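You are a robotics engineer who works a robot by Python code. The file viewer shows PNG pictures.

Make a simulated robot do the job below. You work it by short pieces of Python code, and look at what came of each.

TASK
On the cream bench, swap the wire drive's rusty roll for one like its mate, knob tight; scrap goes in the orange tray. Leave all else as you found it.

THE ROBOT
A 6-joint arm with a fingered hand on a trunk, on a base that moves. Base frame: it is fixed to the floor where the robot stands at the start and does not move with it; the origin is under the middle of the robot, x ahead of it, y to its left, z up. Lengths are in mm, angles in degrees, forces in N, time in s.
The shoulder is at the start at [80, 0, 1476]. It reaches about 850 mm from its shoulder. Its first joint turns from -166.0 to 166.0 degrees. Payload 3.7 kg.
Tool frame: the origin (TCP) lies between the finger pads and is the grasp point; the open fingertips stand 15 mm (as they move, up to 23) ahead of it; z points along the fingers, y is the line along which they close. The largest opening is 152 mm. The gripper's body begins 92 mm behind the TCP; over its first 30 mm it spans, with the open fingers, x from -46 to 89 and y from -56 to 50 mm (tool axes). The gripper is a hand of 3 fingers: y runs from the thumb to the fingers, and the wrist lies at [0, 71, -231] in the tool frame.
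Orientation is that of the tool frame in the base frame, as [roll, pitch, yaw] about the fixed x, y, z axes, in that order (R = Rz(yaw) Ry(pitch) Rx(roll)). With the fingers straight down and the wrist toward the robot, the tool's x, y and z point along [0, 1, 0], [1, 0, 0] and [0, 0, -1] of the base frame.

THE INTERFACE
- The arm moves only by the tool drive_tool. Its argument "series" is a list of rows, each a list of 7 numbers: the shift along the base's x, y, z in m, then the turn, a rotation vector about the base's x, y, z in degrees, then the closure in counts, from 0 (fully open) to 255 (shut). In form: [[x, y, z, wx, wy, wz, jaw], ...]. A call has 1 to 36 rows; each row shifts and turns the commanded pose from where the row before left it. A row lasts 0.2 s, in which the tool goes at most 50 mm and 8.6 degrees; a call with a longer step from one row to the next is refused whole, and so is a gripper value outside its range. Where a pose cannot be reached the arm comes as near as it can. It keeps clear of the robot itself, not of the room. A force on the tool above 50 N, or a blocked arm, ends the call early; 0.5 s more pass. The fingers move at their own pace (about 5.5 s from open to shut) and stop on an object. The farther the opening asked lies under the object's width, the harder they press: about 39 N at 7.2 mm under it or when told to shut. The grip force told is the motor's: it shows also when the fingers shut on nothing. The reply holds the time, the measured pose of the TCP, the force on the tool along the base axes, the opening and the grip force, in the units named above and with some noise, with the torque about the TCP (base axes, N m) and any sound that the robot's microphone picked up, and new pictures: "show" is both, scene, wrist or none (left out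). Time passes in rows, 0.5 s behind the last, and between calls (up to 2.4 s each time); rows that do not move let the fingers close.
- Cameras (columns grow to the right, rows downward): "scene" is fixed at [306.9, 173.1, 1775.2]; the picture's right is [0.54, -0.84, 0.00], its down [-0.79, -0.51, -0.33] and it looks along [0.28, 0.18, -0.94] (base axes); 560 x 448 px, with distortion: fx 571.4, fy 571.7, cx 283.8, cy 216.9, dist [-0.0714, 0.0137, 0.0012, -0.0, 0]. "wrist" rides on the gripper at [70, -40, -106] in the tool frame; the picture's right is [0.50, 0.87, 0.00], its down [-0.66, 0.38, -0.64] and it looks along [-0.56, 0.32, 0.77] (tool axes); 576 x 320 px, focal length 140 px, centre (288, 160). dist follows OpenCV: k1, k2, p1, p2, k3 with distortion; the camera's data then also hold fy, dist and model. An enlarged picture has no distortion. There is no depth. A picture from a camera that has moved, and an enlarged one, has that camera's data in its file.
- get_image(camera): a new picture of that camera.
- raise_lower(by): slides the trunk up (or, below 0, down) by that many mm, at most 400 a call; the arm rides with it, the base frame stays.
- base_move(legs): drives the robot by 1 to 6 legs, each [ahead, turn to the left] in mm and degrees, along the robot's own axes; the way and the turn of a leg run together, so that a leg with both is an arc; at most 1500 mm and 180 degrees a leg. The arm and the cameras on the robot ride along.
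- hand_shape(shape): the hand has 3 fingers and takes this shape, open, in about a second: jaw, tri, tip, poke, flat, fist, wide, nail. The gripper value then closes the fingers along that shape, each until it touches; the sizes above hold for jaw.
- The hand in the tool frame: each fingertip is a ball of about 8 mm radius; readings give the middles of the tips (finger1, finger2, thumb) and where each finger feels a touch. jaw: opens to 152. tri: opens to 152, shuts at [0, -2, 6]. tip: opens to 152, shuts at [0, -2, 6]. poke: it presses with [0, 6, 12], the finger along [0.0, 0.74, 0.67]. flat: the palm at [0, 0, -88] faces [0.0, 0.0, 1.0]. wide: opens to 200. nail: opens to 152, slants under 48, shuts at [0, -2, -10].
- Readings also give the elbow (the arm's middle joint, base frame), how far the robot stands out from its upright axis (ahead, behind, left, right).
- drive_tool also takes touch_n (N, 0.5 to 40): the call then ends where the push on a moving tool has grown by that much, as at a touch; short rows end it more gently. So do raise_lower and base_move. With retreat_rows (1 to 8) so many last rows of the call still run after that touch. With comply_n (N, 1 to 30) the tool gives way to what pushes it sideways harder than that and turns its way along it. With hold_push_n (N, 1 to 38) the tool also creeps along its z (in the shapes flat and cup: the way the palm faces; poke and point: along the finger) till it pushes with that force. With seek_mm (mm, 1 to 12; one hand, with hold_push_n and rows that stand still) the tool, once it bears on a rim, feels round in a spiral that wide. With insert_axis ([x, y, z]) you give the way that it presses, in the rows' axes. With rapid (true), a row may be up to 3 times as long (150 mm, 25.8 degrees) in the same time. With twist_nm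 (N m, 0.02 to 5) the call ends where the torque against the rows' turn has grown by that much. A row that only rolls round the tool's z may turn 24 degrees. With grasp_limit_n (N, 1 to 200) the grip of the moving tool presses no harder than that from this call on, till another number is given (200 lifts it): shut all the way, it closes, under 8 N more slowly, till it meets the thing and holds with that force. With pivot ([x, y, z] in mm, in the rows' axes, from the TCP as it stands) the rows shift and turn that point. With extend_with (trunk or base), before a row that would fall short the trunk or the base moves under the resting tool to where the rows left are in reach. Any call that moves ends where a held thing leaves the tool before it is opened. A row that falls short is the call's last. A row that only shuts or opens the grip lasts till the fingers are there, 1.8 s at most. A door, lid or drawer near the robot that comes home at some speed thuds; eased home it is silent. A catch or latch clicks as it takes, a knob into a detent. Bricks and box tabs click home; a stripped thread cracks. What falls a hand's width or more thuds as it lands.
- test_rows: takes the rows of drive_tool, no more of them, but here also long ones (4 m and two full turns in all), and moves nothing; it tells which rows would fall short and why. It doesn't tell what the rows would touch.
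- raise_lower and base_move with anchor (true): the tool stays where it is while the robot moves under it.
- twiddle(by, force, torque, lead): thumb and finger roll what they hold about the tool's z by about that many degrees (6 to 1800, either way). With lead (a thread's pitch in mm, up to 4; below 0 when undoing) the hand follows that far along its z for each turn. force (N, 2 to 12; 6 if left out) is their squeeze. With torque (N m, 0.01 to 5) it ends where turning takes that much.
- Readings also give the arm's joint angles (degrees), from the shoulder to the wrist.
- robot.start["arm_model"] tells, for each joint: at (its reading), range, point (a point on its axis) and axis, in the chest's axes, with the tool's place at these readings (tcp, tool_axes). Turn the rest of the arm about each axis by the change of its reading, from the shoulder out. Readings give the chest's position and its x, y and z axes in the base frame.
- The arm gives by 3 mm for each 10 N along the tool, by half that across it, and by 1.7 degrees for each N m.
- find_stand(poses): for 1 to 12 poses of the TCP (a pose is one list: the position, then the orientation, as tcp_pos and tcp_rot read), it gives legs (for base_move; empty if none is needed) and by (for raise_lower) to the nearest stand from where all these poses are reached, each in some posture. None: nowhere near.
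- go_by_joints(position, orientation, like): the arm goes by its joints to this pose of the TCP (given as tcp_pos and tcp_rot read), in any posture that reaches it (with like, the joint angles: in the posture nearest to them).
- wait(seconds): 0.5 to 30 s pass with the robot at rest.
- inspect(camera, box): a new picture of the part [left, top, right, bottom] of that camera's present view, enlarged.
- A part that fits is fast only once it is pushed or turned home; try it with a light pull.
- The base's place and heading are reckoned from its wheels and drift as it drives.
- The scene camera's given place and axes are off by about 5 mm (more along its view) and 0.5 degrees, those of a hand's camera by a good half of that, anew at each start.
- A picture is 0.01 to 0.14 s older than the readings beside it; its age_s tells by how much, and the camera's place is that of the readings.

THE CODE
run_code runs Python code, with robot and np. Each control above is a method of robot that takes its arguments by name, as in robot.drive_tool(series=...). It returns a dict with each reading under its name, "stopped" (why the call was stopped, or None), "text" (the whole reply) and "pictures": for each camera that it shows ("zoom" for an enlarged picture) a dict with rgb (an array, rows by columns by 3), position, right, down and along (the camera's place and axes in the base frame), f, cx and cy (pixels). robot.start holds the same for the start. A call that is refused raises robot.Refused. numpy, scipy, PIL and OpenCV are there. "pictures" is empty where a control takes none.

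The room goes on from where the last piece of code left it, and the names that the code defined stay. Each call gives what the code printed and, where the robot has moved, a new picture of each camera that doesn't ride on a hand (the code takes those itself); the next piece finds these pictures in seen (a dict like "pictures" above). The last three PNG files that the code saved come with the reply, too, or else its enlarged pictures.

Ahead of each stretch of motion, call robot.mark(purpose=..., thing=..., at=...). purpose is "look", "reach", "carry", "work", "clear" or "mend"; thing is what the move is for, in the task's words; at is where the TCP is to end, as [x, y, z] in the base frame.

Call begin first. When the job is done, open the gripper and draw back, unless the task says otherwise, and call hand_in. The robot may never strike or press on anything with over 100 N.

Request:
begin()

```text
The code runs in /workdir/runs/start0.
clock: 0.0
tcp_pos: [185.1, 463.5, 1028.3]
tcp_rot: [179.9, 0.1, 90.1]
wrist_force: [-0.3, 0.1, -0.2]
ft_torque: [-0.02, 0.04, -0.01]
width: 151.9
grip_force: 0.1
shape: jaw
fingertips: [[73.1, 41.7, 5.5], [-72.9, 41.1, 6.2], [-0.1, -84.2, 5.9]]
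joint angles: [-69.2, 37.2, 0.0, 67.6, 41.4, -114.6, 83.8]
elbow: [161.6, 218.5, 1225.9]
trunk travel left (down, up): [-837.0, 3.0]
robot x, y, heading: [-1.0, 1.2, 0.2]
stands out: [311.0, 268.0, 560.0, 304.0]
chest position: [0.3, 0.2, 1475.5]
chest axes: [[1.0, 0.0, 0.0], [0.0, 1.0, -0.0002], [0.0, 0.0002, 1.0]]
at 0 s; pictures: scene
```

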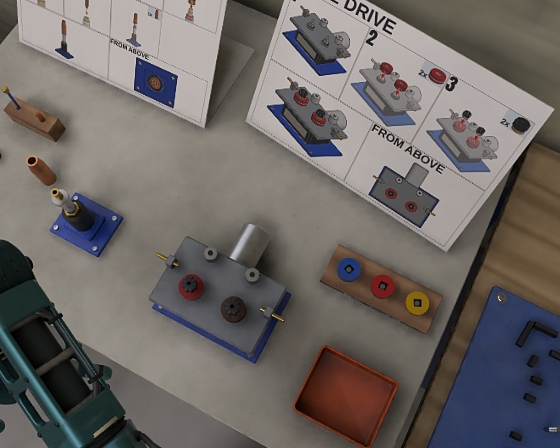

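```python
print(robot.start.keys())
print(robot.start['text'])
print(robot.start['arm_model'])
from PIL import Image
def save(p,name,sc=1):
    im=Image.fromarray(p['rgb'])
    if sc!=1: im=im.resize((int(im.width*sc),int(im.height*sc)),Image.LANCZOS)
    im.save(name)
z1=robot.inspect(camera='scene',box=[140,215,310,370])['pictures']['zoom']
z2=robot.inspect(camera='scene',box=[310,230,450,340])['pictures']['zoom']
z3=robot.inspect(camera='scene',box=[240,0,560,256])['pictures']['zoom']
for z in (z1,z2,z3): print({k:(v if k!='rgb' else v.shape) for k,v in z.items()})
save(z1,'a.png');save(z2,'b.png');save(z3,'c.png')
```

```text
dict_keys(['stopped', 'text', 'clock', 'tcp_pos', 'tcp_rot', 'wrist_force', 'ft_torque', 'width', 'grip_force', 'shape', 'fingertips', 'joint angles', 'elbow', 'trunk travel left (down, up)', 'robot x, y, heading', 'stands out', 'chest position', 'chest axes', 'pictures', 'arm_model'])
clock: 0.0
tcp_pos: [185.1, 463.5, 1028.3]
tcp_rot: [179.9, 0.1, 90.1]
wrist_force: [-0.3, 0.1, -0.2]
ft_torque: [-0.02, 0.04, -0.01]
width: 151.9
grip_force: 0.1
shape: jaw
fingertips: [[73.1, 41.7, 5.5], [-72.9, 41.1, 6.2], [-0.1, -84.2, 5.9]]
joint angles: [-69.2, 37.2, 0.0, 67.6, 41.4, -114.6, 83.8]
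elbow: [161.6, 218.5, 1225.9]
trunk travel left (down, up): [-837.0, 3.0]
robot x, y, heading: [-1.0, 1.2, 0.2]
stands out: [311.0, 268.0, 560.0, 304.0]
chest position: [0.3, 0.2, 1475.5]
chest axes: [[1.0, 0.0, 0.0], [0.0, 1.0, -0.0002], [0.0, 0.0002, 1.0]]
{'at': [-69.24, 37.22, 0.0, 67.62, 41.38, -114.62, 83.81], 'range': [[-164.0, 164.0], [-66.0, 124.0], [0.0, 0.0], [2.0, 147.0], [-164.0, 164.0], [-115.0, 55.0], [-172.0, 172.0]], 'point': [[80.0, -0.3, 98.3], [80.0, -0.2, 0.1], [102.0, 57.7, -81.5], [163.1, 219.0, -250.5], [195.0, 303.0, -262.9], [256.0, 463.9, -217.3], [211.0, 463.9, -270.9]], 'axis': [[0.0, 0.0002, -1.0], [0.9351, -0.3545, -0.0001], [0.0, 0.0, 0.0], [0.9351, -0.3545, -0.0001], [0.3427, 0.9038, 0.2563], [0.7617, -0.1076, -0.639], [-0.6427, 0.0001, -0.7661]], 'slides': [False, False, False, False, False, False, False], 'tcp': [185.3, 463.9, -447.9], 'tool_axes': [[-0.0001, 1.0, 0.0002], [1.0, 0.0001, 0.0001], [0.0001, 0.0002, -1.0]]}
{'position': array([ 306.9,  173.1, 1775.2]), 'right': array([ 0.5393, -0.8421,  0.    ]), 'down': array([-0.7949, -0.5091, -0.3301]), 'along': array([ 0.2779,  0.178 , -0.944 ]), 'f': 1628.4, 'cx': 449.2, 'cy': 5.5, 'age_s': 0.039, 'rgb': (445, 560, 3)}
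{'position': array([ 306.9,  173.1, 1775.2]), 'right': array([ 0.5393, -0.8421,  0.    ]), 'down': array([-0.7949, -0.5091, -0.3301]), 'along': array([ 0.2779,  0.178 , -0.944 ]), 'f': 2262.1, 'cx': -103.9, 'cy': -48.8, 'age_s': 0.039, 'rgb': (445, 560, 3)}
{'position': array([ 306.9,  173.1, 1775.2]), 'right': array([ 0.5393, -0.8421,  0.    ]), 'down': array([-0.7949, -0.5091, -0.3301]), 'along': array([ 0.2779,  0.178 , -0.944 ]), 'f': 968.8, 'cx': 76.8, 'cy': 378.3, 'age_s': 0.039, 'rgb': (445, 560, 3)}
at 0 s; pictures: a.png, b.png, c.png
```

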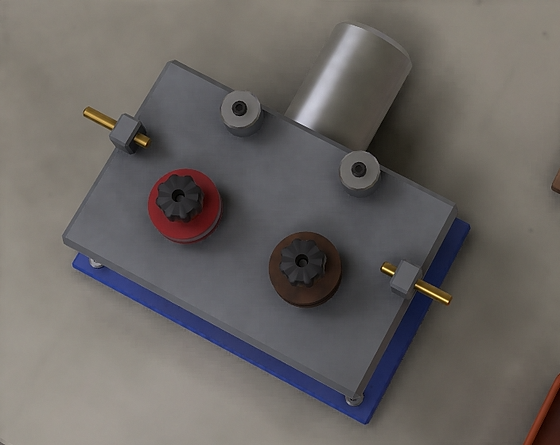

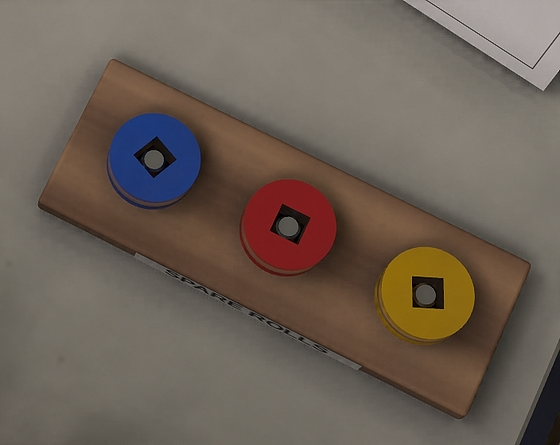

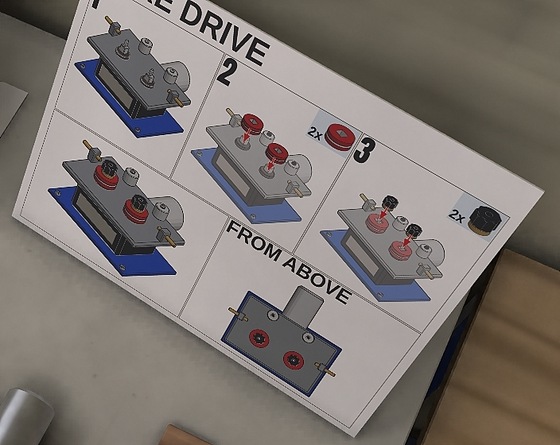

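```python
def zoom(box,cam='scene',name=None,sc=1.6):
    z=robot.inspect(camera=cam,box=box)['pictures']['zoom']
    if name: save(z,name,sc)
    return z
za=zoom([275,0,365,80],name='a.png')
zb=zoom([350,45,455,130],name='b.png')
zc=zoom([425,100,540,185],name='c.png')
```

```text
at 0 s; pictures: a.png, b.png, c.png
```

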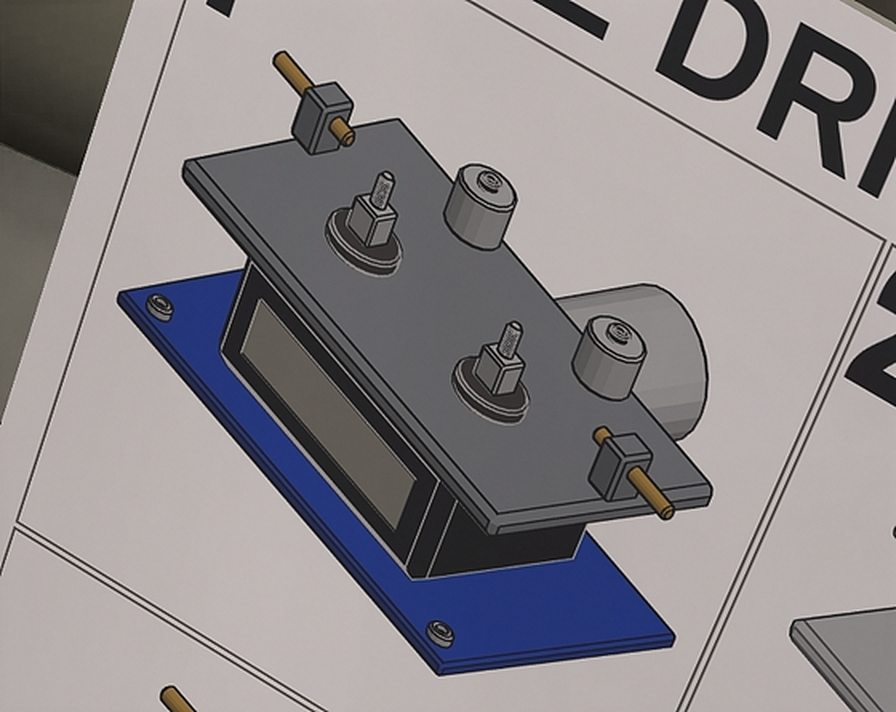

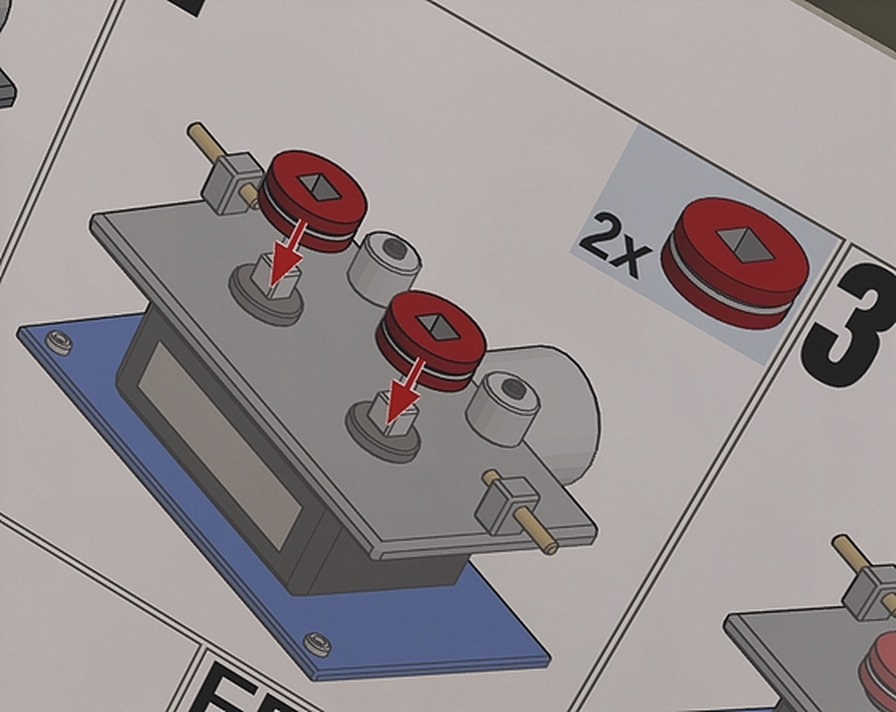

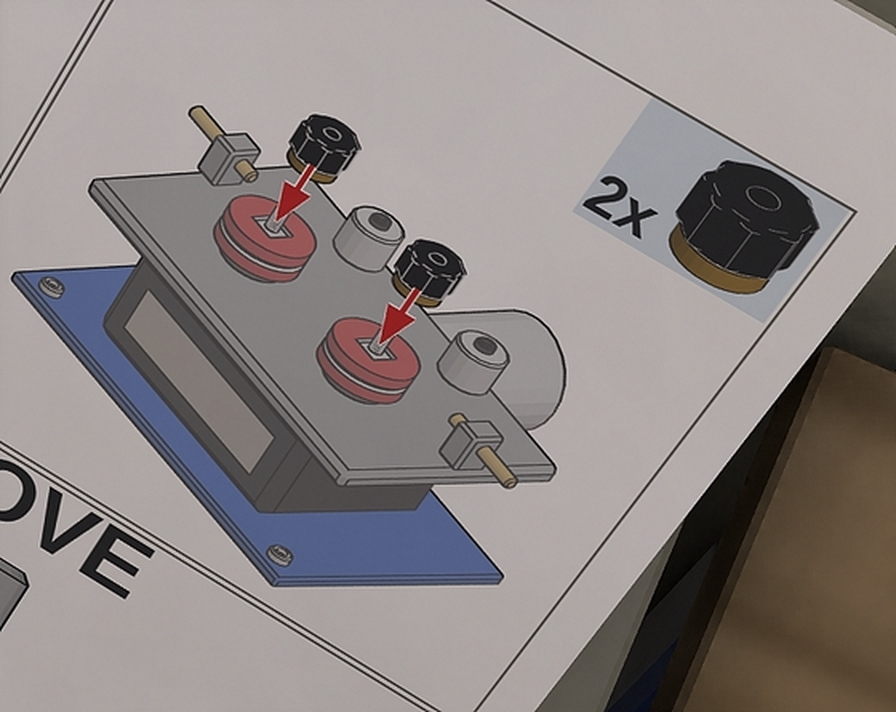

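```python
zd=zoom([168,262,258,334],name='a.png')
ze=zoom([340,250,430,322],name='b.png')
w=robot.get_image(camera='wrist')['pictures']['wrist']
print({k:(v if k!='rgb' else v.shape) for k,v in w.items()})
for z in (zd,ze): print({k:(v if k!='rgb' else v.shape) for k,v in z.items()})
save(w,'c.png',2)
```

```text
{'position': array([ 144.5,  535.7, 1135.7]), 'right': array([ 8.662e-01,  4.997e-01, -8.000e-04]), 'down': array([ 0.3826, -0.6623,  0.6442]), 'along': array([ 0.3213, -0.5583, -0.7649]), 'f': 140.2, 'cx': 288.0, 'cy': 160.0, 'age_s': 0.028, 'rgb': (320, 576, 3)}
{'position': array([ 306.9,  173.1, 1775.2]), 'right': array([ 0.5393, -0.8421,  0.    ]), 'down': array([-0.7949, -0.5091, -0.3301]), 'along': array([ 0.2779,  0.178 , -0.944 ]), 'f': 3509.9, 'cx': 716.7, 'cy': -277.2, 'age_s': 0.039, 'rgb': (445, 560, 3)}
{'position': array([ 306.9,  173.1, 1775.2]), 'right': array([ 0.5393, -0.8421,  0.    ]), 'down': array([-0.7949, -0.5091, -0.3301]), 'along': array([ 0.2779,  0.178 , -0.944 ]), 'f': 3509.9, 'cx': -345.0, 'cy': -203.7, 'age_s': 0.039, 'rgb': (445, 560, 3)}
at 0 s; pictures: a.png, b.png, c.png
```

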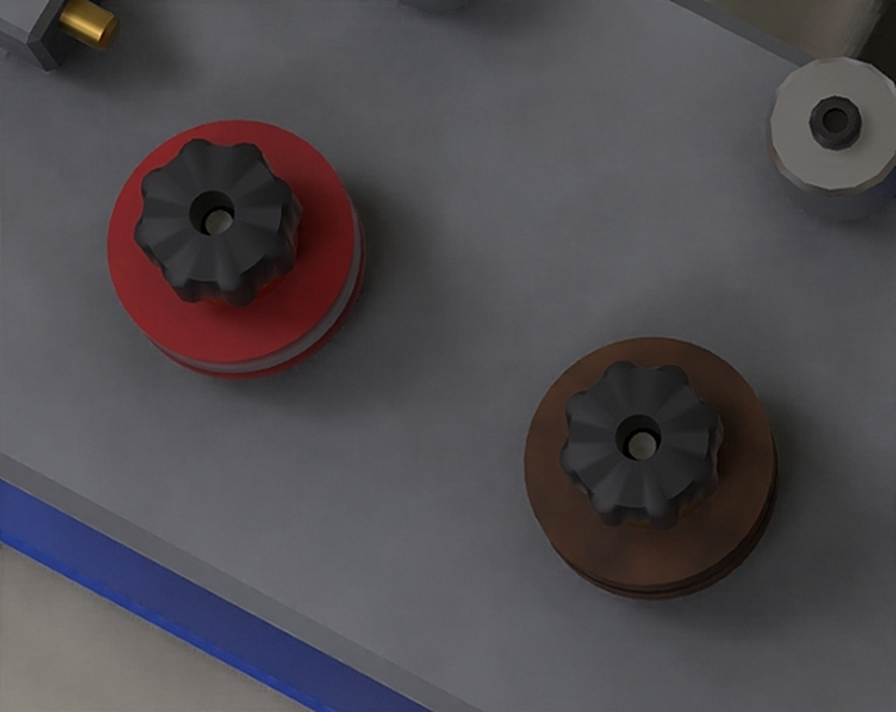

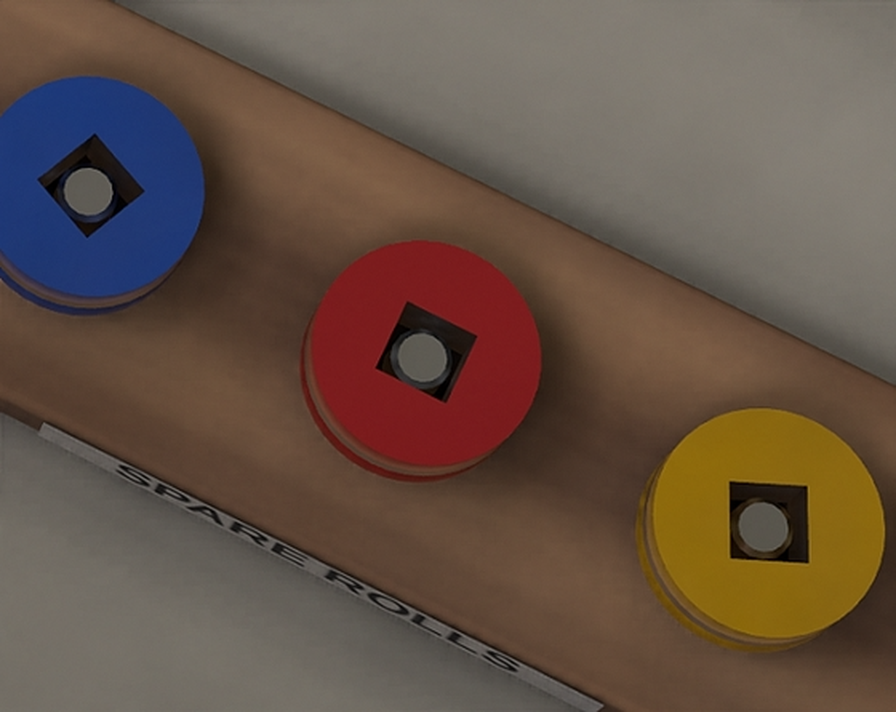

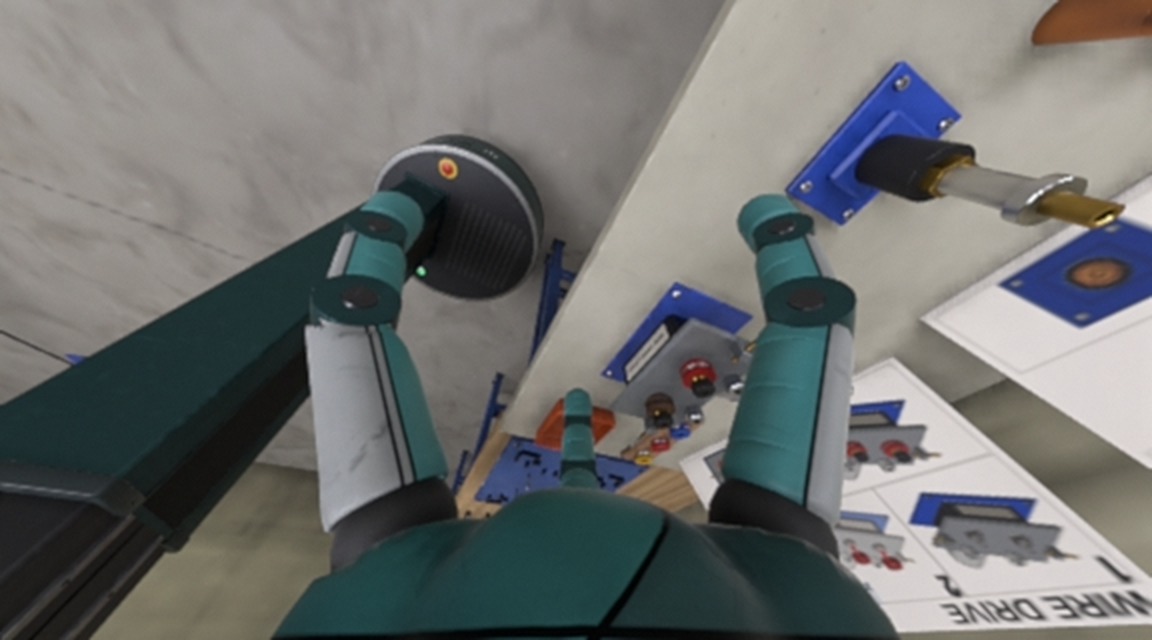

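```python
w1=zoom([290,130,390,240],'wrist',name='a.png')
w2=zoom([305,170,365,235],'wrist',name='b.png')
for z in (w1,w2): print({k:(v if k!='rgb' else v.shape) for k,v in z.items()})
```

```text
{'position': array([ 144.5,  535.7, 1135.7]), 'right': array([ 8.662e-01,  4.997e-01, -8.000e-04]), 'down': array([ 0.3826, -0.6623,  0.6442]), 'along': array([ 0.3213, -0.5583, -0.7649]), 'f': 408.0, 'cx': 136.7, 'cy': 87.3, 'age_s': 0.028, 'rgb': (320, 576, 3)}
{'position': array([ 144.5,  535.7, 1135.7]), 'right': array([ 8.662e-01,  4.997e-01, -8.000e-04]), 'down': array([ 0.3826, -0.6623,  0.6442]), 'along': array([ 0.3213, -0.5583, -0.7649]), 'f': 690.4, 'cx': 56.6, 'cy': -49.2, 'age_s': 0.028, 'rgb': (320, 576, 3)}
at 0 s; pictures: a.png, b.png
```

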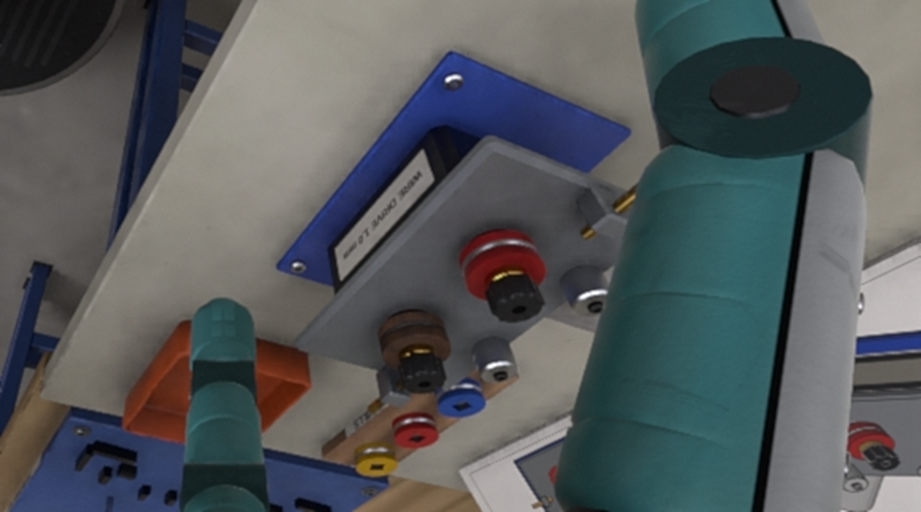

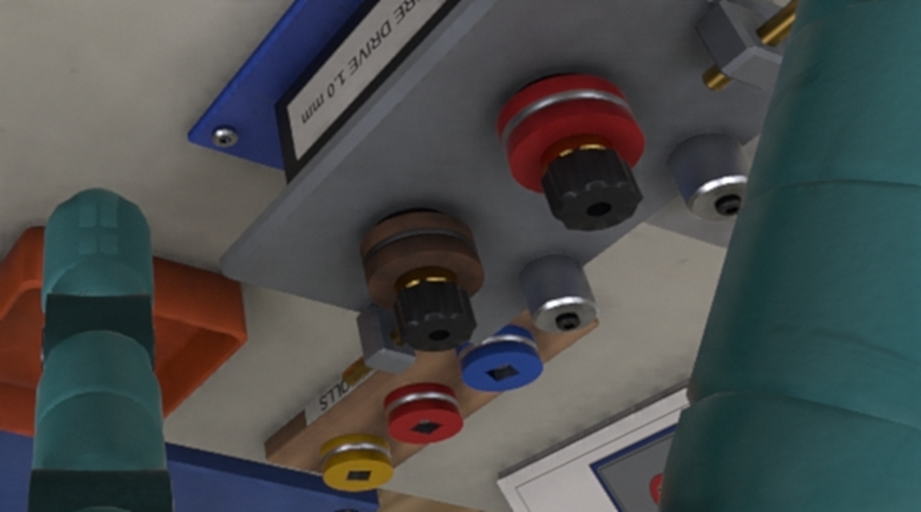

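```python
def ray(p,u,v,sc=1.6):
    u=(u+0.5)/sc-0.5; v=(v+0.5)/sc-0.5
    d=np.array(p['along'])+np.array(p['right'])*(u-p['cx'])/p['f']+np.array(p['down'])*(v-p['cy'])/p['f']
    return np.array(p['position'],float),d/np.linalg.norm(d)
def tri(*rays):
    A=np.zeros((3,3));b=np.zeros(3)
    for o,d in rays:
        M=np.eye(3)-np.outer(d,d);A+=M;b+=M@o
    x=np.linalg.solve(A,b)
    return x.round(1),[round(float(np.linalg.norm(np.cross(x-o,d))),1) for o,d in rays]
def onz(r,z):
    o,d=r; return (o+d*(z-o[2])/d[2])
def proj(p,X,sc=1.6):
    d=np.array(X,float)-p['position'];zz=d@p['along']
    return np.array([(p['cx']+p['f']*(d@p['right'])/zz+0.5)*sc-0.5,(p['cy']+p['f']*(d@p['down'])/zz+0.5)*sc-0.5])
print('rusty knob top',tri(ray(zd,638,437),ray(w2,439,334)))
print('red knob top',tri(ray(zd,212,213),ray(w2,599,208)))
print('spare red top',tri(ray(ze,426,352),ray(w2,426,427)))
print('spare blue top',tri(ray(ze,91,186),ray(w2,503,372)))
print('spare yellow top',tri(ray(ze,769,522),ray(w2,358,475)))
print('idler screw',tri(ray(zd,835,121),ray(w2,568,322)))
print('plate corner near right',tri(ray(z1,357,393,1),ray(w2,222,270)))
print('plate corner near left',tri(ray(z1,63,238,1),ray(w1,491,146)))
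print('blue corner near right',tri(ray(z1,367,424,1),ray(w2,189,137)))
print('blue corner near left',tri(ray(z1,72,266,1),ray(w1,449,52)))
```

```text
rusty knob top (array([392.9, 316.6, 958.5]), [0.5, 0.5])
red knob top (array([386.1, 388.1, 959.2]), [0.1, 0.1])
spare red top (array([559.3, 146.4, 878. ]), [1.1, 1.1])
spare blue top (array([553.7, 206.3, 878.1]), [1.0, 1.0])
spare yellow top (array([565. ,  86.3, 877.5]), [1.1, 1.1])
idler screw (array([450.7, 321.6, 940.4]), [0.2, 0.2])
plate corner near right (array([355.8, 260.9, 917.6]), [0.2, 0.2])
plate corner near left (array([338.1, 435.5, 921.7]), [0.4, 0.4])
blue corner near right (array([349.7, 254. , 856.4]), [1.6, 1.6])
blue corner near left (array([330.6, 440.9, 859.9]), [0.0, 0.0])
at 0 s; pictures: none, as the robot has not moved
```

```python
import cv2
def circ(P):
    P=np.array(P)[:,:2];A=np.c_[2*P,np.ones(len(P))];s=np.linalg.lstsq(A,(P**2).sum(1),rcond=None)[0]
    return s[:2].round(1),round(2*np.sqrt(s[2]+s[0]**2+s[1]**2),1)
print('rusty top',circ([onz(ray(zd,*q),940) for q in [(524,460),(650,337),(775,455),(650,586),(560,549),(738,372)]]))
print('red top',circ([onz(ray(zd,*q),940) for q in [(107,245),(235,120),(356,235),(230,363)]]))
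print('spare red top',circ([onz(ray(ze,*q),878) for q in [(311,350),(425,240),(541,355),(428,466)]]))
sq=[onz(ray(ze,*q),878) for q in [(408,301),(476,336),(445,403),(376,368)]]
for i in range(4):
    d=sq[(i+1)%4]-sq[i];print(np.linalg.norm(d).round(2),np.degrees(np.arctan2(d[1],d[0])).round(1))
print(np.mean(sq,0))
print('knob',circ([onz(ray(zd,*q),956) for q in [(561,460),(570,403),(617,361),(677,366),(718,412)]]))
zt=zoom([280,330,410,448],name='a.png')
zall=zoom([130,200,450,448],name='b.png')
print(zt['f'],zt['cx'],zt['cy'])
# draw model overlay on the wrist zoom
def overlay(p,circles,name,sc=1.6):
    im=np.array(Image.fromarray(p['rgb']).resize((int(p['rgb'].shape[1]*sc),int(p['rgb'].shape[0]*sc)),Image.LANCZOS))
    for (x,y,z,d) in circles:
        for a in np.linspace(0,2*np.pi,40):
            q=proj(p,[x+d/2*np.cos(a),y+d/2*np.sin(a),z],sc)
            cv2.circle(im,(int(round(q[0])),int(round(q[1]))),1,(0,255,0),-1)
    Image.fromarray(im).save(name)
overlay(w2,[(392.9,316.6,958.5,22),(392.9,316.6,939,36),(392.9,316.6,925,36),(386.1,388.1,958.5,22),(386.1,388.1,939,36),(386.1,388.1,925,36),(559.3,146.4,878,36)],'c.png',2.4)
```

```text
rusty top (array([392.5, 316. ]), np.float64(37.2))
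red top (array([386., 388.]), np.float64(37.5))
spare red top (array([558.5, 145.7]), np.float64(37.3))
12.19 -85.8
12.41 -174.6
12.29 94.7
12.52 4.9
[558.51771171 145.68201639 878.        ]
knob (array([392.8, 316.3]), np.float64(23.8))
2105.9 51.2 -417.6
at 0 s; pictures: a.png, b.png, c.png
```

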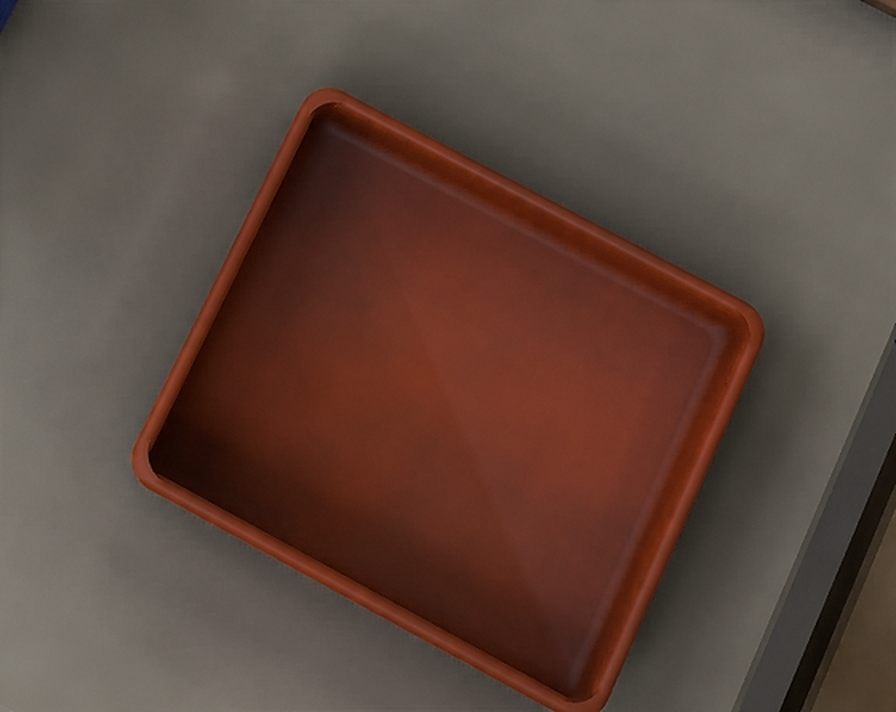

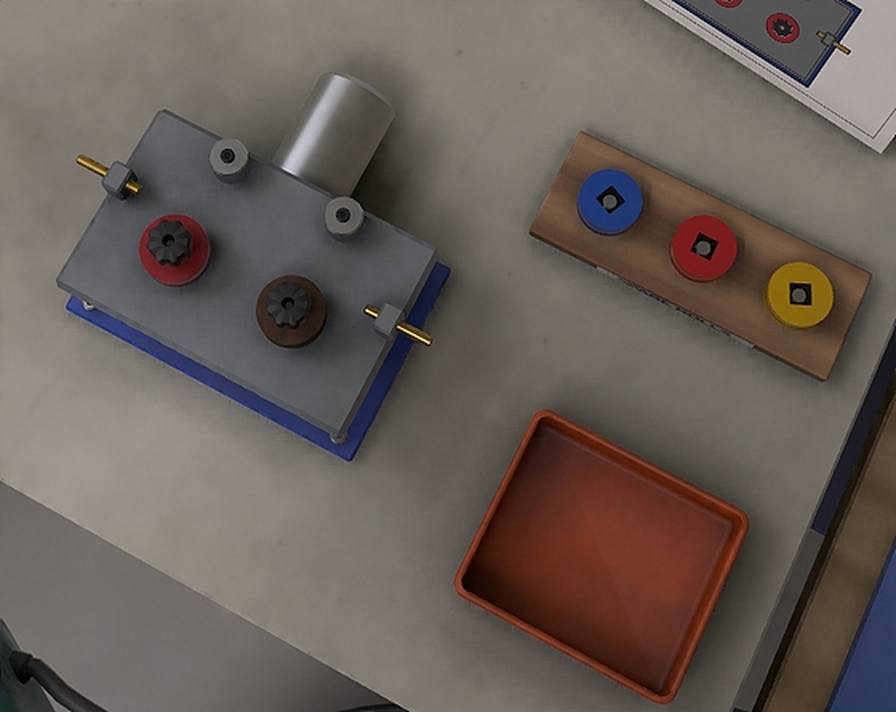

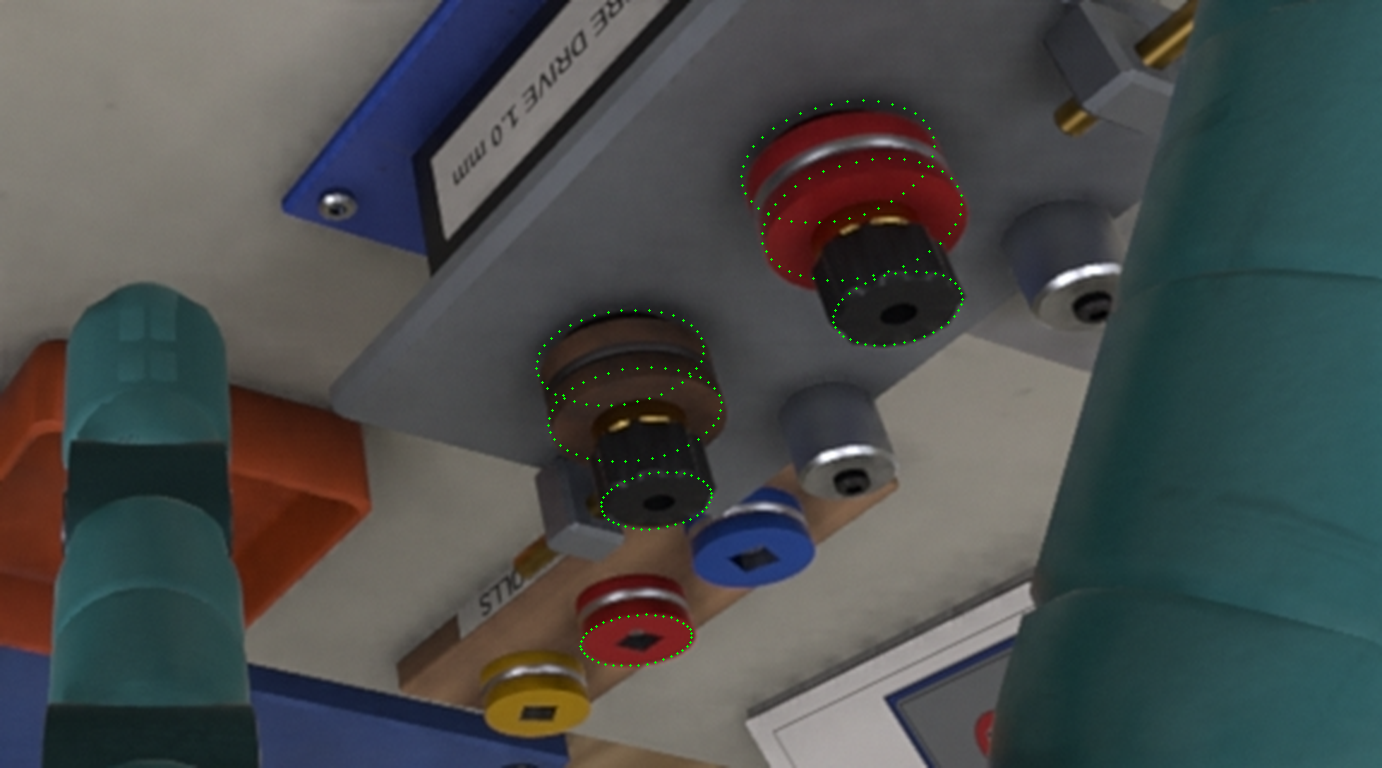

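```python
from scipy.spatial.transform import Rotation as Ro
from scipy.optimize import least_squares
am=robot.start['arm_model']
def fk(q,chest=np.array([0.3,0.2,1475.5])):
    R=np.eye(3);t=np.zeros(3);pts=[]
    for i in range(7):
        ax=np.array(am['axis'][i]);p=np.array(am['point'][i])
        pts.append(R@p+t+chest)
        if np.linalg.norm(ax)<0.5: continue
        Ri=Ro.from_rotvec(ax/np.linalg.norm(ax)*np.radians(q[i]-am['at'][i])).as_matrix()
        t=R@(p-Ri@p)+t;R=R@Ri
    return R@np.array(am['tcp'])+t+chest,R@np.array(am['tool_axes']).T,pts
def Rtool(yaw): return Ro.from_euler('xyz',[180,0,yaw],degrees=True).as_matrix()
def ik(P,yaw,q0,chest=np.array([0.3,0.2,1475.5])):
    idx=[0,1,3,4,5,6]
    def f(x):
        q=np.zeros(7);q[idx]=x;p,R,_=fk(q,chest)
        return np.r_[p-P,300*Ro.from_matrix(R@Rtool(yaw).T).as_rotvec()]
    s=least_squares(f,np.array(q0)[idx]);q=np.zeros(7);q[idx]=s.x
    return q,np.linalg.norm(s.fun)
np.set_printoptions(suppress=True,precision=1,linewidth=160)
tc=[onz(ray(zt,*q),880) for q in [(318,82),(770,312),(595,728),(127,472)]];print(np.array(tc),np.mean(tc,0))
for nm,P in dict(knob=[393,316.5,962],spare=[559,146,886],tray=[365,130,880]).items():
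    print(nm)
    for sgn in (1,-1):
        q=np.array(am['at'])
        for yaw in range(90,90+sgn*181,sgn*30):
            q,e=ik(np.array(P),yaw,q);print(' ',yaw,q,round(e,1),'elbow',fk(q)[2][3],'wrist',fk(q)[2][5])
```

```text
[[429.  178.2 880. ]
 [441.9  50.9 880. ]
 [332.3  39.7 880. ]
 [320.6 168.5 880. ]] [380.9 109.3 880. ]
knob
  90 [ -39.5   37.4    0.    53.    28.2 -120.1   47.4] 0.0 elbow [ 261.7  149.8 1225.8] wrist [ 463.7  316.5 1192.6]
  120 [ -43.3   42.1    0.    43.9   10.3 -124.8   16.2] 0.0 elbow [ 265.9  174.7 1245.8] wrist [ 454.2  351.9 1192.6]
  150 [ -47.4   42.1    0.    43.8   -9.9 -124.9  -15.4] 0.0 elbow [ 253.1  187.6 1246. ] wrist [ 428.3  377.7 1192.6]
  180 [ -51.1   37.5    0.    52.7  -27.9 -120.3  -46.7] 0.0 elbow [ 228.4  183.5 1226.3] wrist [ 393.   387.2 1192.6]
  210 [ -53.7   30.7    0.    65.2  -38.7 -109.7  -75.3] 0.0 elbow [ 201.4  165.  1200.2] wrist [ 357.6  377.7 1192.6]
  240 [ -54.5   23.6    0.    77.4  -40.   -94.9 -101.3] 0.0 elbow [ 178.5  137.4 1176.9] wrist [ 331.8  351.8 1192.6]
  270 [ -52.6   17.5    0.    87.   -31.3  -79.3 -128.5] 0.0 elbow [ 163.1  108.3 1160.7] wrist [ 322.3  316.5 1192.6]
  90 [ -39.5   37.4    0.    53.    28.2 -120.1   47.4] 0.0 elbow [ 261.7  149.8 1225.8] wrist [ 463.7  316.5 1192.6]
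  60 [ -36.9   30.6    0.    65.5   38.8 -109.4   75.9] 0.0 elbow [ 243.3  122.6 1199.6] wrist [ 454.3  281.2 1192.6]
  30 [-36.3  23.5   0.   77.7  39.9 -94.5 101.9] 0.0 elbow [ 215.9   99.4 1176.4] wrist [ 428.4  255.3 1192.6]
  0 [-38.2  17.4   0.   87.2  31.  -79.  129.2] 0.0 elbow [ 187.    83.9 1160.4] wrist [ 393.1  245.8 1192.6]
  -30 [-42.6  13.9   0.   92.4  11.9 -68.1 162. ] 0.0 elbow [ 165.6   78.5 1152.6] wrist [ 357.7  255.2 1192.6]
  -60 [-48.2  13.9   0.   92.4 -12.5 -68.2 198.8] 0.0 elbow [ 157.8   86.6 1152.7] wrist [ 331.8  281.1 1192.6]
  -90 [-52.6  17.5   0.   87.  -31.3 -79.3 231.5] 0.0 elbow [ 163.1  108.3 1160.7] wrist [ 322.3  316.5 1192.6]
spare
  90 [-15.   51.2   0.   13.5   9.7 -97.6  13.3] 51.9 elbow [ 358.5   74.3 1288.8] wrist [ 572.5  131.4 1145.1]
  120 [-18.5  51.2   0.   13.5  -7.4 -98.  -10.3] 52.6 elbow [ 353.5   91.5 1289.1] wrist [ 563.6  161.9 1145.5]
  150 [-21.8  50.6   0.   13.5 -23.4 -92.2 -33. ] 42.6 elbow [ 345.8  106.2 1285.8] wrist [ 550.   187.9 1139.8]
  180 [-24.2  49.4   0.   13.5 -36.2 -80.9 -53.9] 23.7 elbow [ 337.4  115.5 1279.8] wrist [ 535.2  204.3 1129.2]
  210 [-25.1  46.3   0.   17.  -44.1 -66.9 -75.6] 0.0 elbow [ 325.9  114.8 1265.2] wrist [ 523.6  207.2 1116.6]
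  240 [ -23.5   30.7    0.    48.4  -37.2  -58.7 -112.5] 0.0 elbow [ 268.    81.6 1200.1] wrist [ 497.8  181.3 1116.6]
  270 [ -19.7   25.3    0.    58.   -17.4  -46.4 -152.4] 0.0 elbow [ 247.4   59.8 1181.9] wrist [ 488.3  146.  1116.6]
  90 [-15.   51.2   0.   13.5   9.7 -97.6  13.3] 51.9 elbow [ 358.5   74.3 1288.8] wrist [ 572.5  131.4 1145.1]
  60 [-11.7  50.4   0.   13.5  25.3 -91.   35.9] 40.6 elbow [ 359.8   58.1 1285.1] wrist [ 574.9  102.8 1138.6]
  30 [ -9.5  49.2   0.   13.5  37.6 -79.1  56.6] 20.8 elbow [ 357.7   46.5 1278.9] wrist [ 571.1   82.3 1127.6]
  0 [ -8.9  41.8   0.   27.   43.1 -68.2  82.4] 0.0 elbow [ 330.7   39.4 1244.3] wrist [ 559.    75.3 1116.6]
  -30 [-10.8  29.7   0.   50.3  35.5 -56.9 117.1] 0.0 elbow [ 276.5   37.5 1196.6] wrist [ 523.7   84.7 1116.6]
  -60 [-14.8  24.9   0.   58.6  13.7 -45.4 158.6] 0.0 elbow [ 250.2   45.  1180.9] wrist [ 497.8  110.6 1116.6]
  -90 [-19.7  25.3   0.   58.  -17.4 -46.4 207.6] 0.0 elbow [ 247.4   59.8 1181.9] wrist [ 488.3  146.  1116.6]
tray
  90 [ -20.1   14.2    0.    74.1   15.7 -125.5   25. ] 0.0 elbow [ 191.    40.5 1153.3] wrist [ 435.7  130.  1110.6]
  120 [ -25.6   15.2    0.    72.7   -3.6 -127.7   -5.6] 0.0 elbow [ 191.5   53.2 1155.3] wrist [ 426.2  165.4 1110.6]
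  150 [ -30.9   13.2    0.    75.6  -21.9 -123.   -35.5] 0.0 elbow [ 176.4   57.4 1151.2] wrist [ 400.3  191.2 1110.6]
  180 [ -35.2    8.7    0.    81.8  -34.6 -112.1  -61.9] 0.0 elbow [ 150.9   49.8 1143.5] wrist [ 365.   200.7 1110.6]
  210 [-37.5   2.8   0.   89.3 -39.9 -96.4 -85.6] 0.0 elbow [ 121.1   31.3 1136.3] wrist [ 329.6  191.2 1110.6]
  240 [ -36.5   -3.4    0.    96.2  -37.2  -77.4 -110.2] 0.0 elbow [  92.3    8.9 1132.8] wrist [ 303.8  165.3 1110.6]
  270 [ -31.3   -8.     0.   100.8  -22.9  -59.3 -142.9] 0.0 elbow [  69.4   -6.6 1132.7] wrist [ 294.3  130.  1110.6]
  90 [ -20.1   14.2    0.    74.1   15.7 -125.5   25. ] 0.0 elbow [ 191.    40.5 1153.3] wrist [ 435.7  130.  1110.6]
  60 [ -15.3   10.6    0.    79.3   30.8 -116.7   52.7] 0.0 elbow [ 174.    25.6 1146.5] wrist [ 426.3   94.7 1110.6]
  30 [ -12.1    5.     0.    86.5   38.8 -102.6   77.1] 0.0 elbow [ 143.7   13.6 1138.6] wrist [ 400.4   68.8 1110.6]
  0 [-11.8  -1.2   0.   93.9  39.2 -84.5 100.7] 0.0 elbow [ 107.5    5.7 1133.6] wrist [ 365.    59.3 1110.6]
  -30 [-15.4  -6.6   0.   99.5  29.8 -65.2 129.5] 0.0 elbow [  76.    -1.2 1132.5] wrist [ 329.7   68.7 1110.6]
  -60 [-23.   -9.3   0.  102.    5.7 -53.1 171.2] 0.0 elbow [  61.5   -7.9 1133.1] wrist [ 303.8   94.6 1110.6]
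  -90 [-31.3  -8.    0.  100.8 -22.9 -59.3 217.1] 0.0 elbow [  69.4   -6.6 1132.7] wrist [ 294.3  130.  1110.6]
at 0 s; pictures: none, as the robot has not moved
```

```python
last=robot.start
def show(r,full=False):
    global last
    last=r
    print(r['text'] if full else '\n'.join(l for l in r['text'].split('\n') if not l.startswith(('elbow','robot x','stands','chest axes','trunk travel'))))
    return r
def J(wd): return float(np.clip(255*(1-wd/152),0,255))
def Rcur(r=None): return Ro.from_euler('xyz',(r or last)['tcp_rot'],degrees=True)
def path(pts,yaw,jaw,n,jaw0=None,rot_span=(0,1),rad=25):
    """smooth rows from the present pose through pts (rounded corners) to yaw"""
    P=[np.array(last['tcp_pos'],float)]+[np.array(p,float) for p in pts]
    C=[P[0]]
    for i in range(1,len(P)-1):
        a,b,c=P[i-1],P[i],P[i+1]
        ra=min(rad,np.linalg.norm(a-b)/2);rc=min(rad,np.linalg.norm(c-b)/2)
        p0=b+(a-b)/np.linalg.norm(a-b)*ra;p2=b+(c-b)/np.linalg.norm(c-b)*rc
        for t in np.linspace(0,1,12): C.append((1-t)**2*p0+2*t*(1-t)*b+t*t*p2)
    C.append(P[-1]);C=np.array(C)
    s=np.r_[0,np.cumsum(np.linalg.norm(np.diff(C,axis=0),axis=1)+1e-9)]
    t=np.linspace(0,1,n+1);u=t*t*(3-2*t)
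    X=np.array([np.interp(u*s[-1],s,C[:,k]) for k in range(3)]).T
    rv=np.zeros(3) if yaw is None else (Ro.from_matrix(Rtool(yaw))*Rcur().inv()).as_rotvec(degrees=True)
    ur=np.clip((u-rot_span[0])/(rot_span[1]-rot_span[0]),0,1)
    return [[*map(float,(X[i+1]-X[i])/1000),*map(float,rv*(ur[i+1]-ur[i])),float(jaw)] for i in range(n)]
rows=path([[392.9,316.5,1003]],15,J(52),20)
print(robot.test_rows(series=rows)['text'])
```

```text
every row is in reach
fingertips at the last pose, as now bent (base frame): [[474.0, 295.0, 997.0], [333.0, 257.0, 997.0], [371.0, 398.0, 997.0]]
at 0 s; pictures: scene
```

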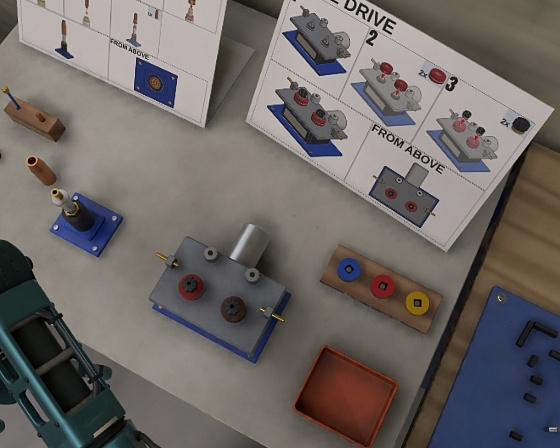

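```python
robot.mark(purpose='reach',thing="the rusty roll's knob",at=[392.9,316.5,962])
show(robot.hand_shape(shape='tip'))
r=show(robot.drive_tool(series=path([[392.9,316.5,1003]],15,J(52),20),show='wrist'),True)
w=r['pictures']['wrist'];save(w,'a.png',1.6)
def wzoom(X,half=50,name=None,sc=2):
    w=robot.get_image(camera='wrist')['pictures']['wrist']
    u,v=proj(w,X,1);hw=half;hh=half*320/576
    return zoom([int(round(u-hw)),int(round(v-hh)),int(round(u+hw)),int(round(v+hh))],'wrist',name,sc)
w3=wzoom([392.9,316.5,945],50,'b.png')
overlay(w3,[(392.9,316.6,958.5,22),(392.9,316.6,939.5,37),(392.9,316.6,926.5,37)],'c.png',2)
```

```text
clock: 0.9
tcp_pos: [185.1, 463.5, 1028.3]
tcp_rot: [179.9, 0.1, 90.1]
wrist_force: [-0.5, 0.3, -0.2]
ft_torque: [0.01, 0.0, 0.01]
width: 151.9
grip_force: 0.1
shape: tip
fingertips: [[73.1, 41.7, 5.5], [-72.9, 41.1, 6.2], [-0.1, -84.2, 5.9]]
joint angles: [-69.2, 37.2, 0.0, 67.6, 41.4, -114.6, 83.8]
chest position: [0.3, 0.2, 1475.5]
clock: 5.3
tcp_pos: [394.0, 318.0, 1002.3]
tcp_rot: [-179.9, 0.0, 14.8]
wrist_force: [-0.5, -1.0, 0.0]
ft_torque: [0.0, 0.01, 0.0]
width: 51.9
grip_force: 0.0
shape: tip
fingertips: [[30.0, 17.3, 5.9], [-29.8, 16.5, 6.3], [0.6, -34.4, 5.6]]
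joint angles: [-36.9, 21.5, 0.0, 89.7, 36.7, -92.8, 120.0]
elbow: [203.0, 93.9, 1173.0]
joints allow a turn about the tool's z of: [50.0, -40.0]
trunk travel left (down, up): [-837.0, 3.0]
robot x, y, heading: [-1.0, 1.2, 0.2]
stands out: [476.0, 268.0, 398.0, 304.0]
chest position: [0.3, 0.2, 1475.5]
chest axes: [[1.0, 0.0, 0.0], [0.0, 1.0, -0.0002], [0.0, 0.0002, 1.0]]
at 5 s; pictures: scene, a.png, b.png, c.png
```

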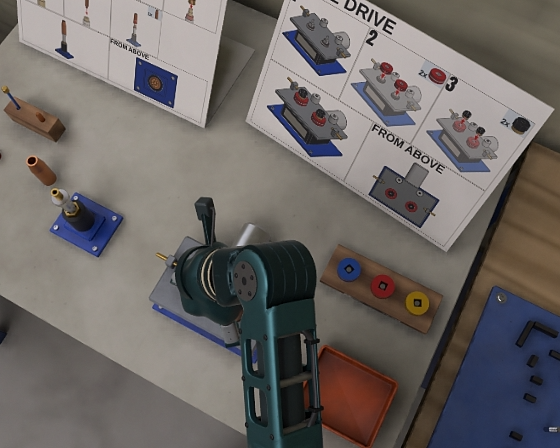

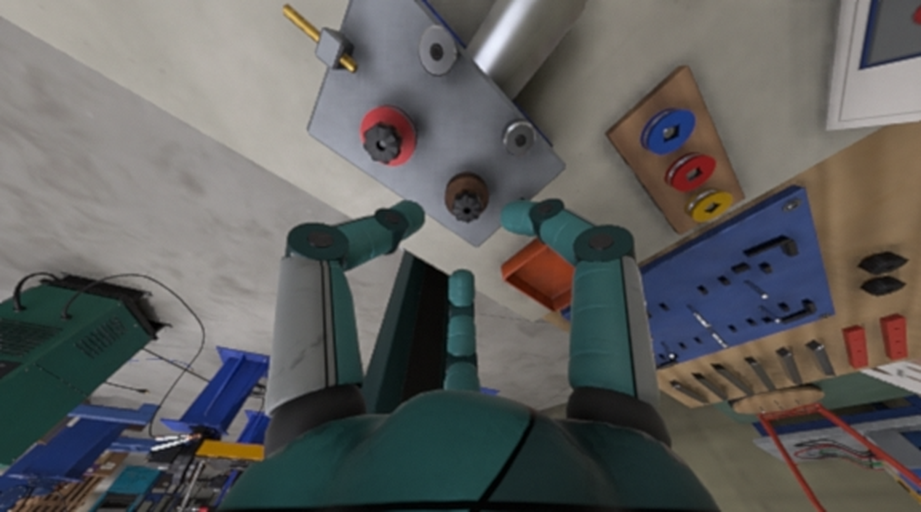

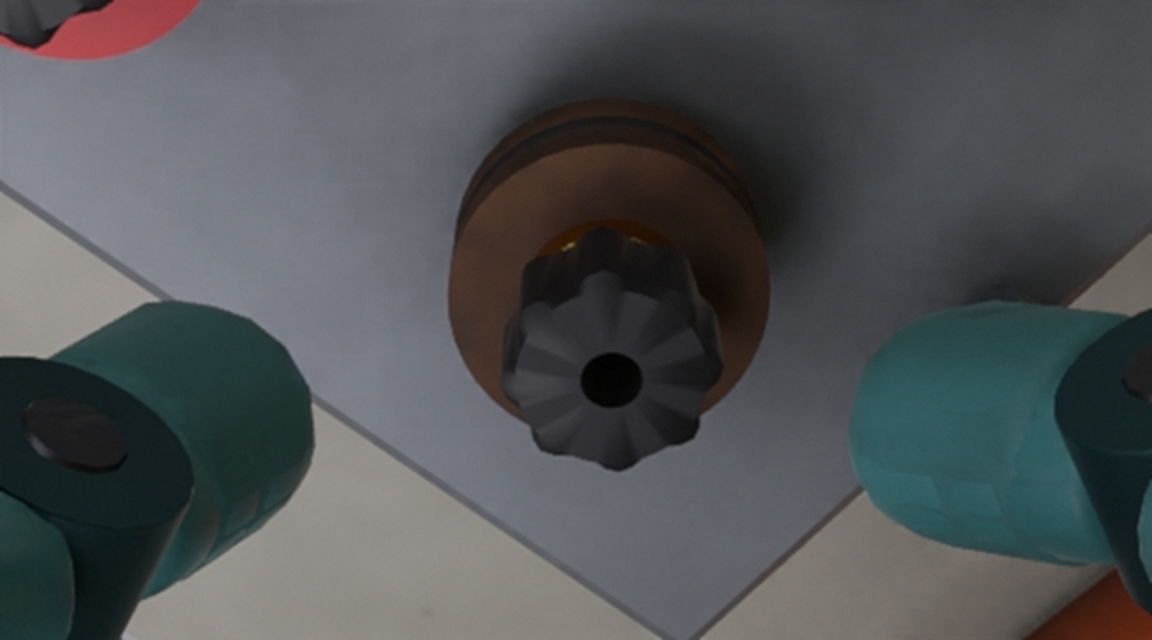

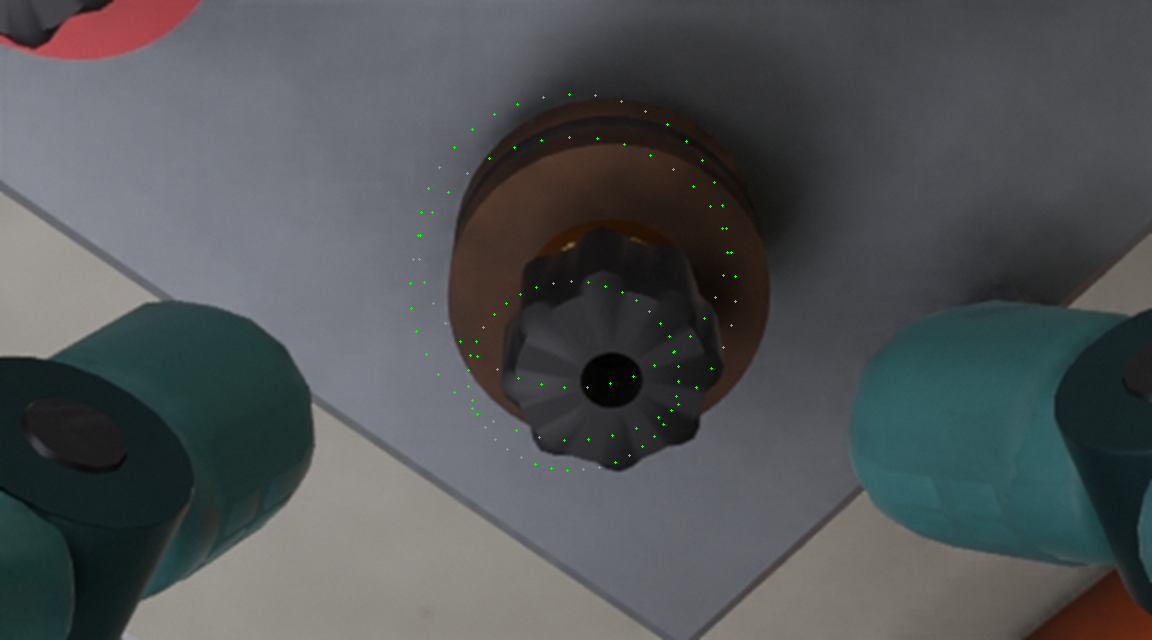

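```python
def tipsW(r=None):
    r=r or last
    return np.array(r['tcp_pos'])+Rcur(r).apply(np.array(r['fingertips']))
def overlay_tips(p,name,sc=2,rad=8,r=None):
    im=np.array(Image.fromarray(p['rgb']).resize((int(p['rgb'].shape[1]*sc),int(p['rgb'].shape[0]*sc)),Image.LANCZOS))
    for T in tipsW(r):
        d=T-p['position'];d/=np.linalg.norm(d);a=np.cross(d,[0,0,1]);a/=np.linalg.norm(a);b=np.cross(d,a)
        for t in np.linspace(0,2*np.pi,40):
            q=proj(p,T+rad*(a*np.cos(t)+b*np.sin(t)),sc);cv2.circle(im,(int(round(q[0])),int(round(q[1]))),1,(255,255,0),-1)
        print(proj(p,T,sc))
    Image.fromarray(im).save(name)
r3=last
w4=zoom([225,100,351,190],'wrist',sc=2)
overlay_tips(w4,'a.png')
overlay_tips(w3,'b.png')
print(w3['position'],w4['position'],Rcur().inv().apply(w3['position']-np.array(last['tcp_pos'])))
w5=wzoom([559,146,878],60,'c.png')
print(tri(ray(w3,611,380,2),ray(w2,439,334)),tri(ray(w3,611,380,2),ray(zd,638,437)),onz(ray(w3,611,380,2),958.5))
```

```text
[814.4 235.8]
[576.3 517.1]
[350.  234.5]
[950.3 396.5]
[564.6 852.3]
[197.9 394.6]
[ 451.1  375.1 1110.2] [ 451.1  375.1 1110.2] [  69.8  -40.8 -107.8]
(array([395.6, 314. , 957.1]), [0.8, 0.8]) (array([394.1, 315. , 958.5]), [2.0, 2.0]) [395.7 313.7 958.5]
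at 5 s; pictures: a.png, b.png, c.png
```

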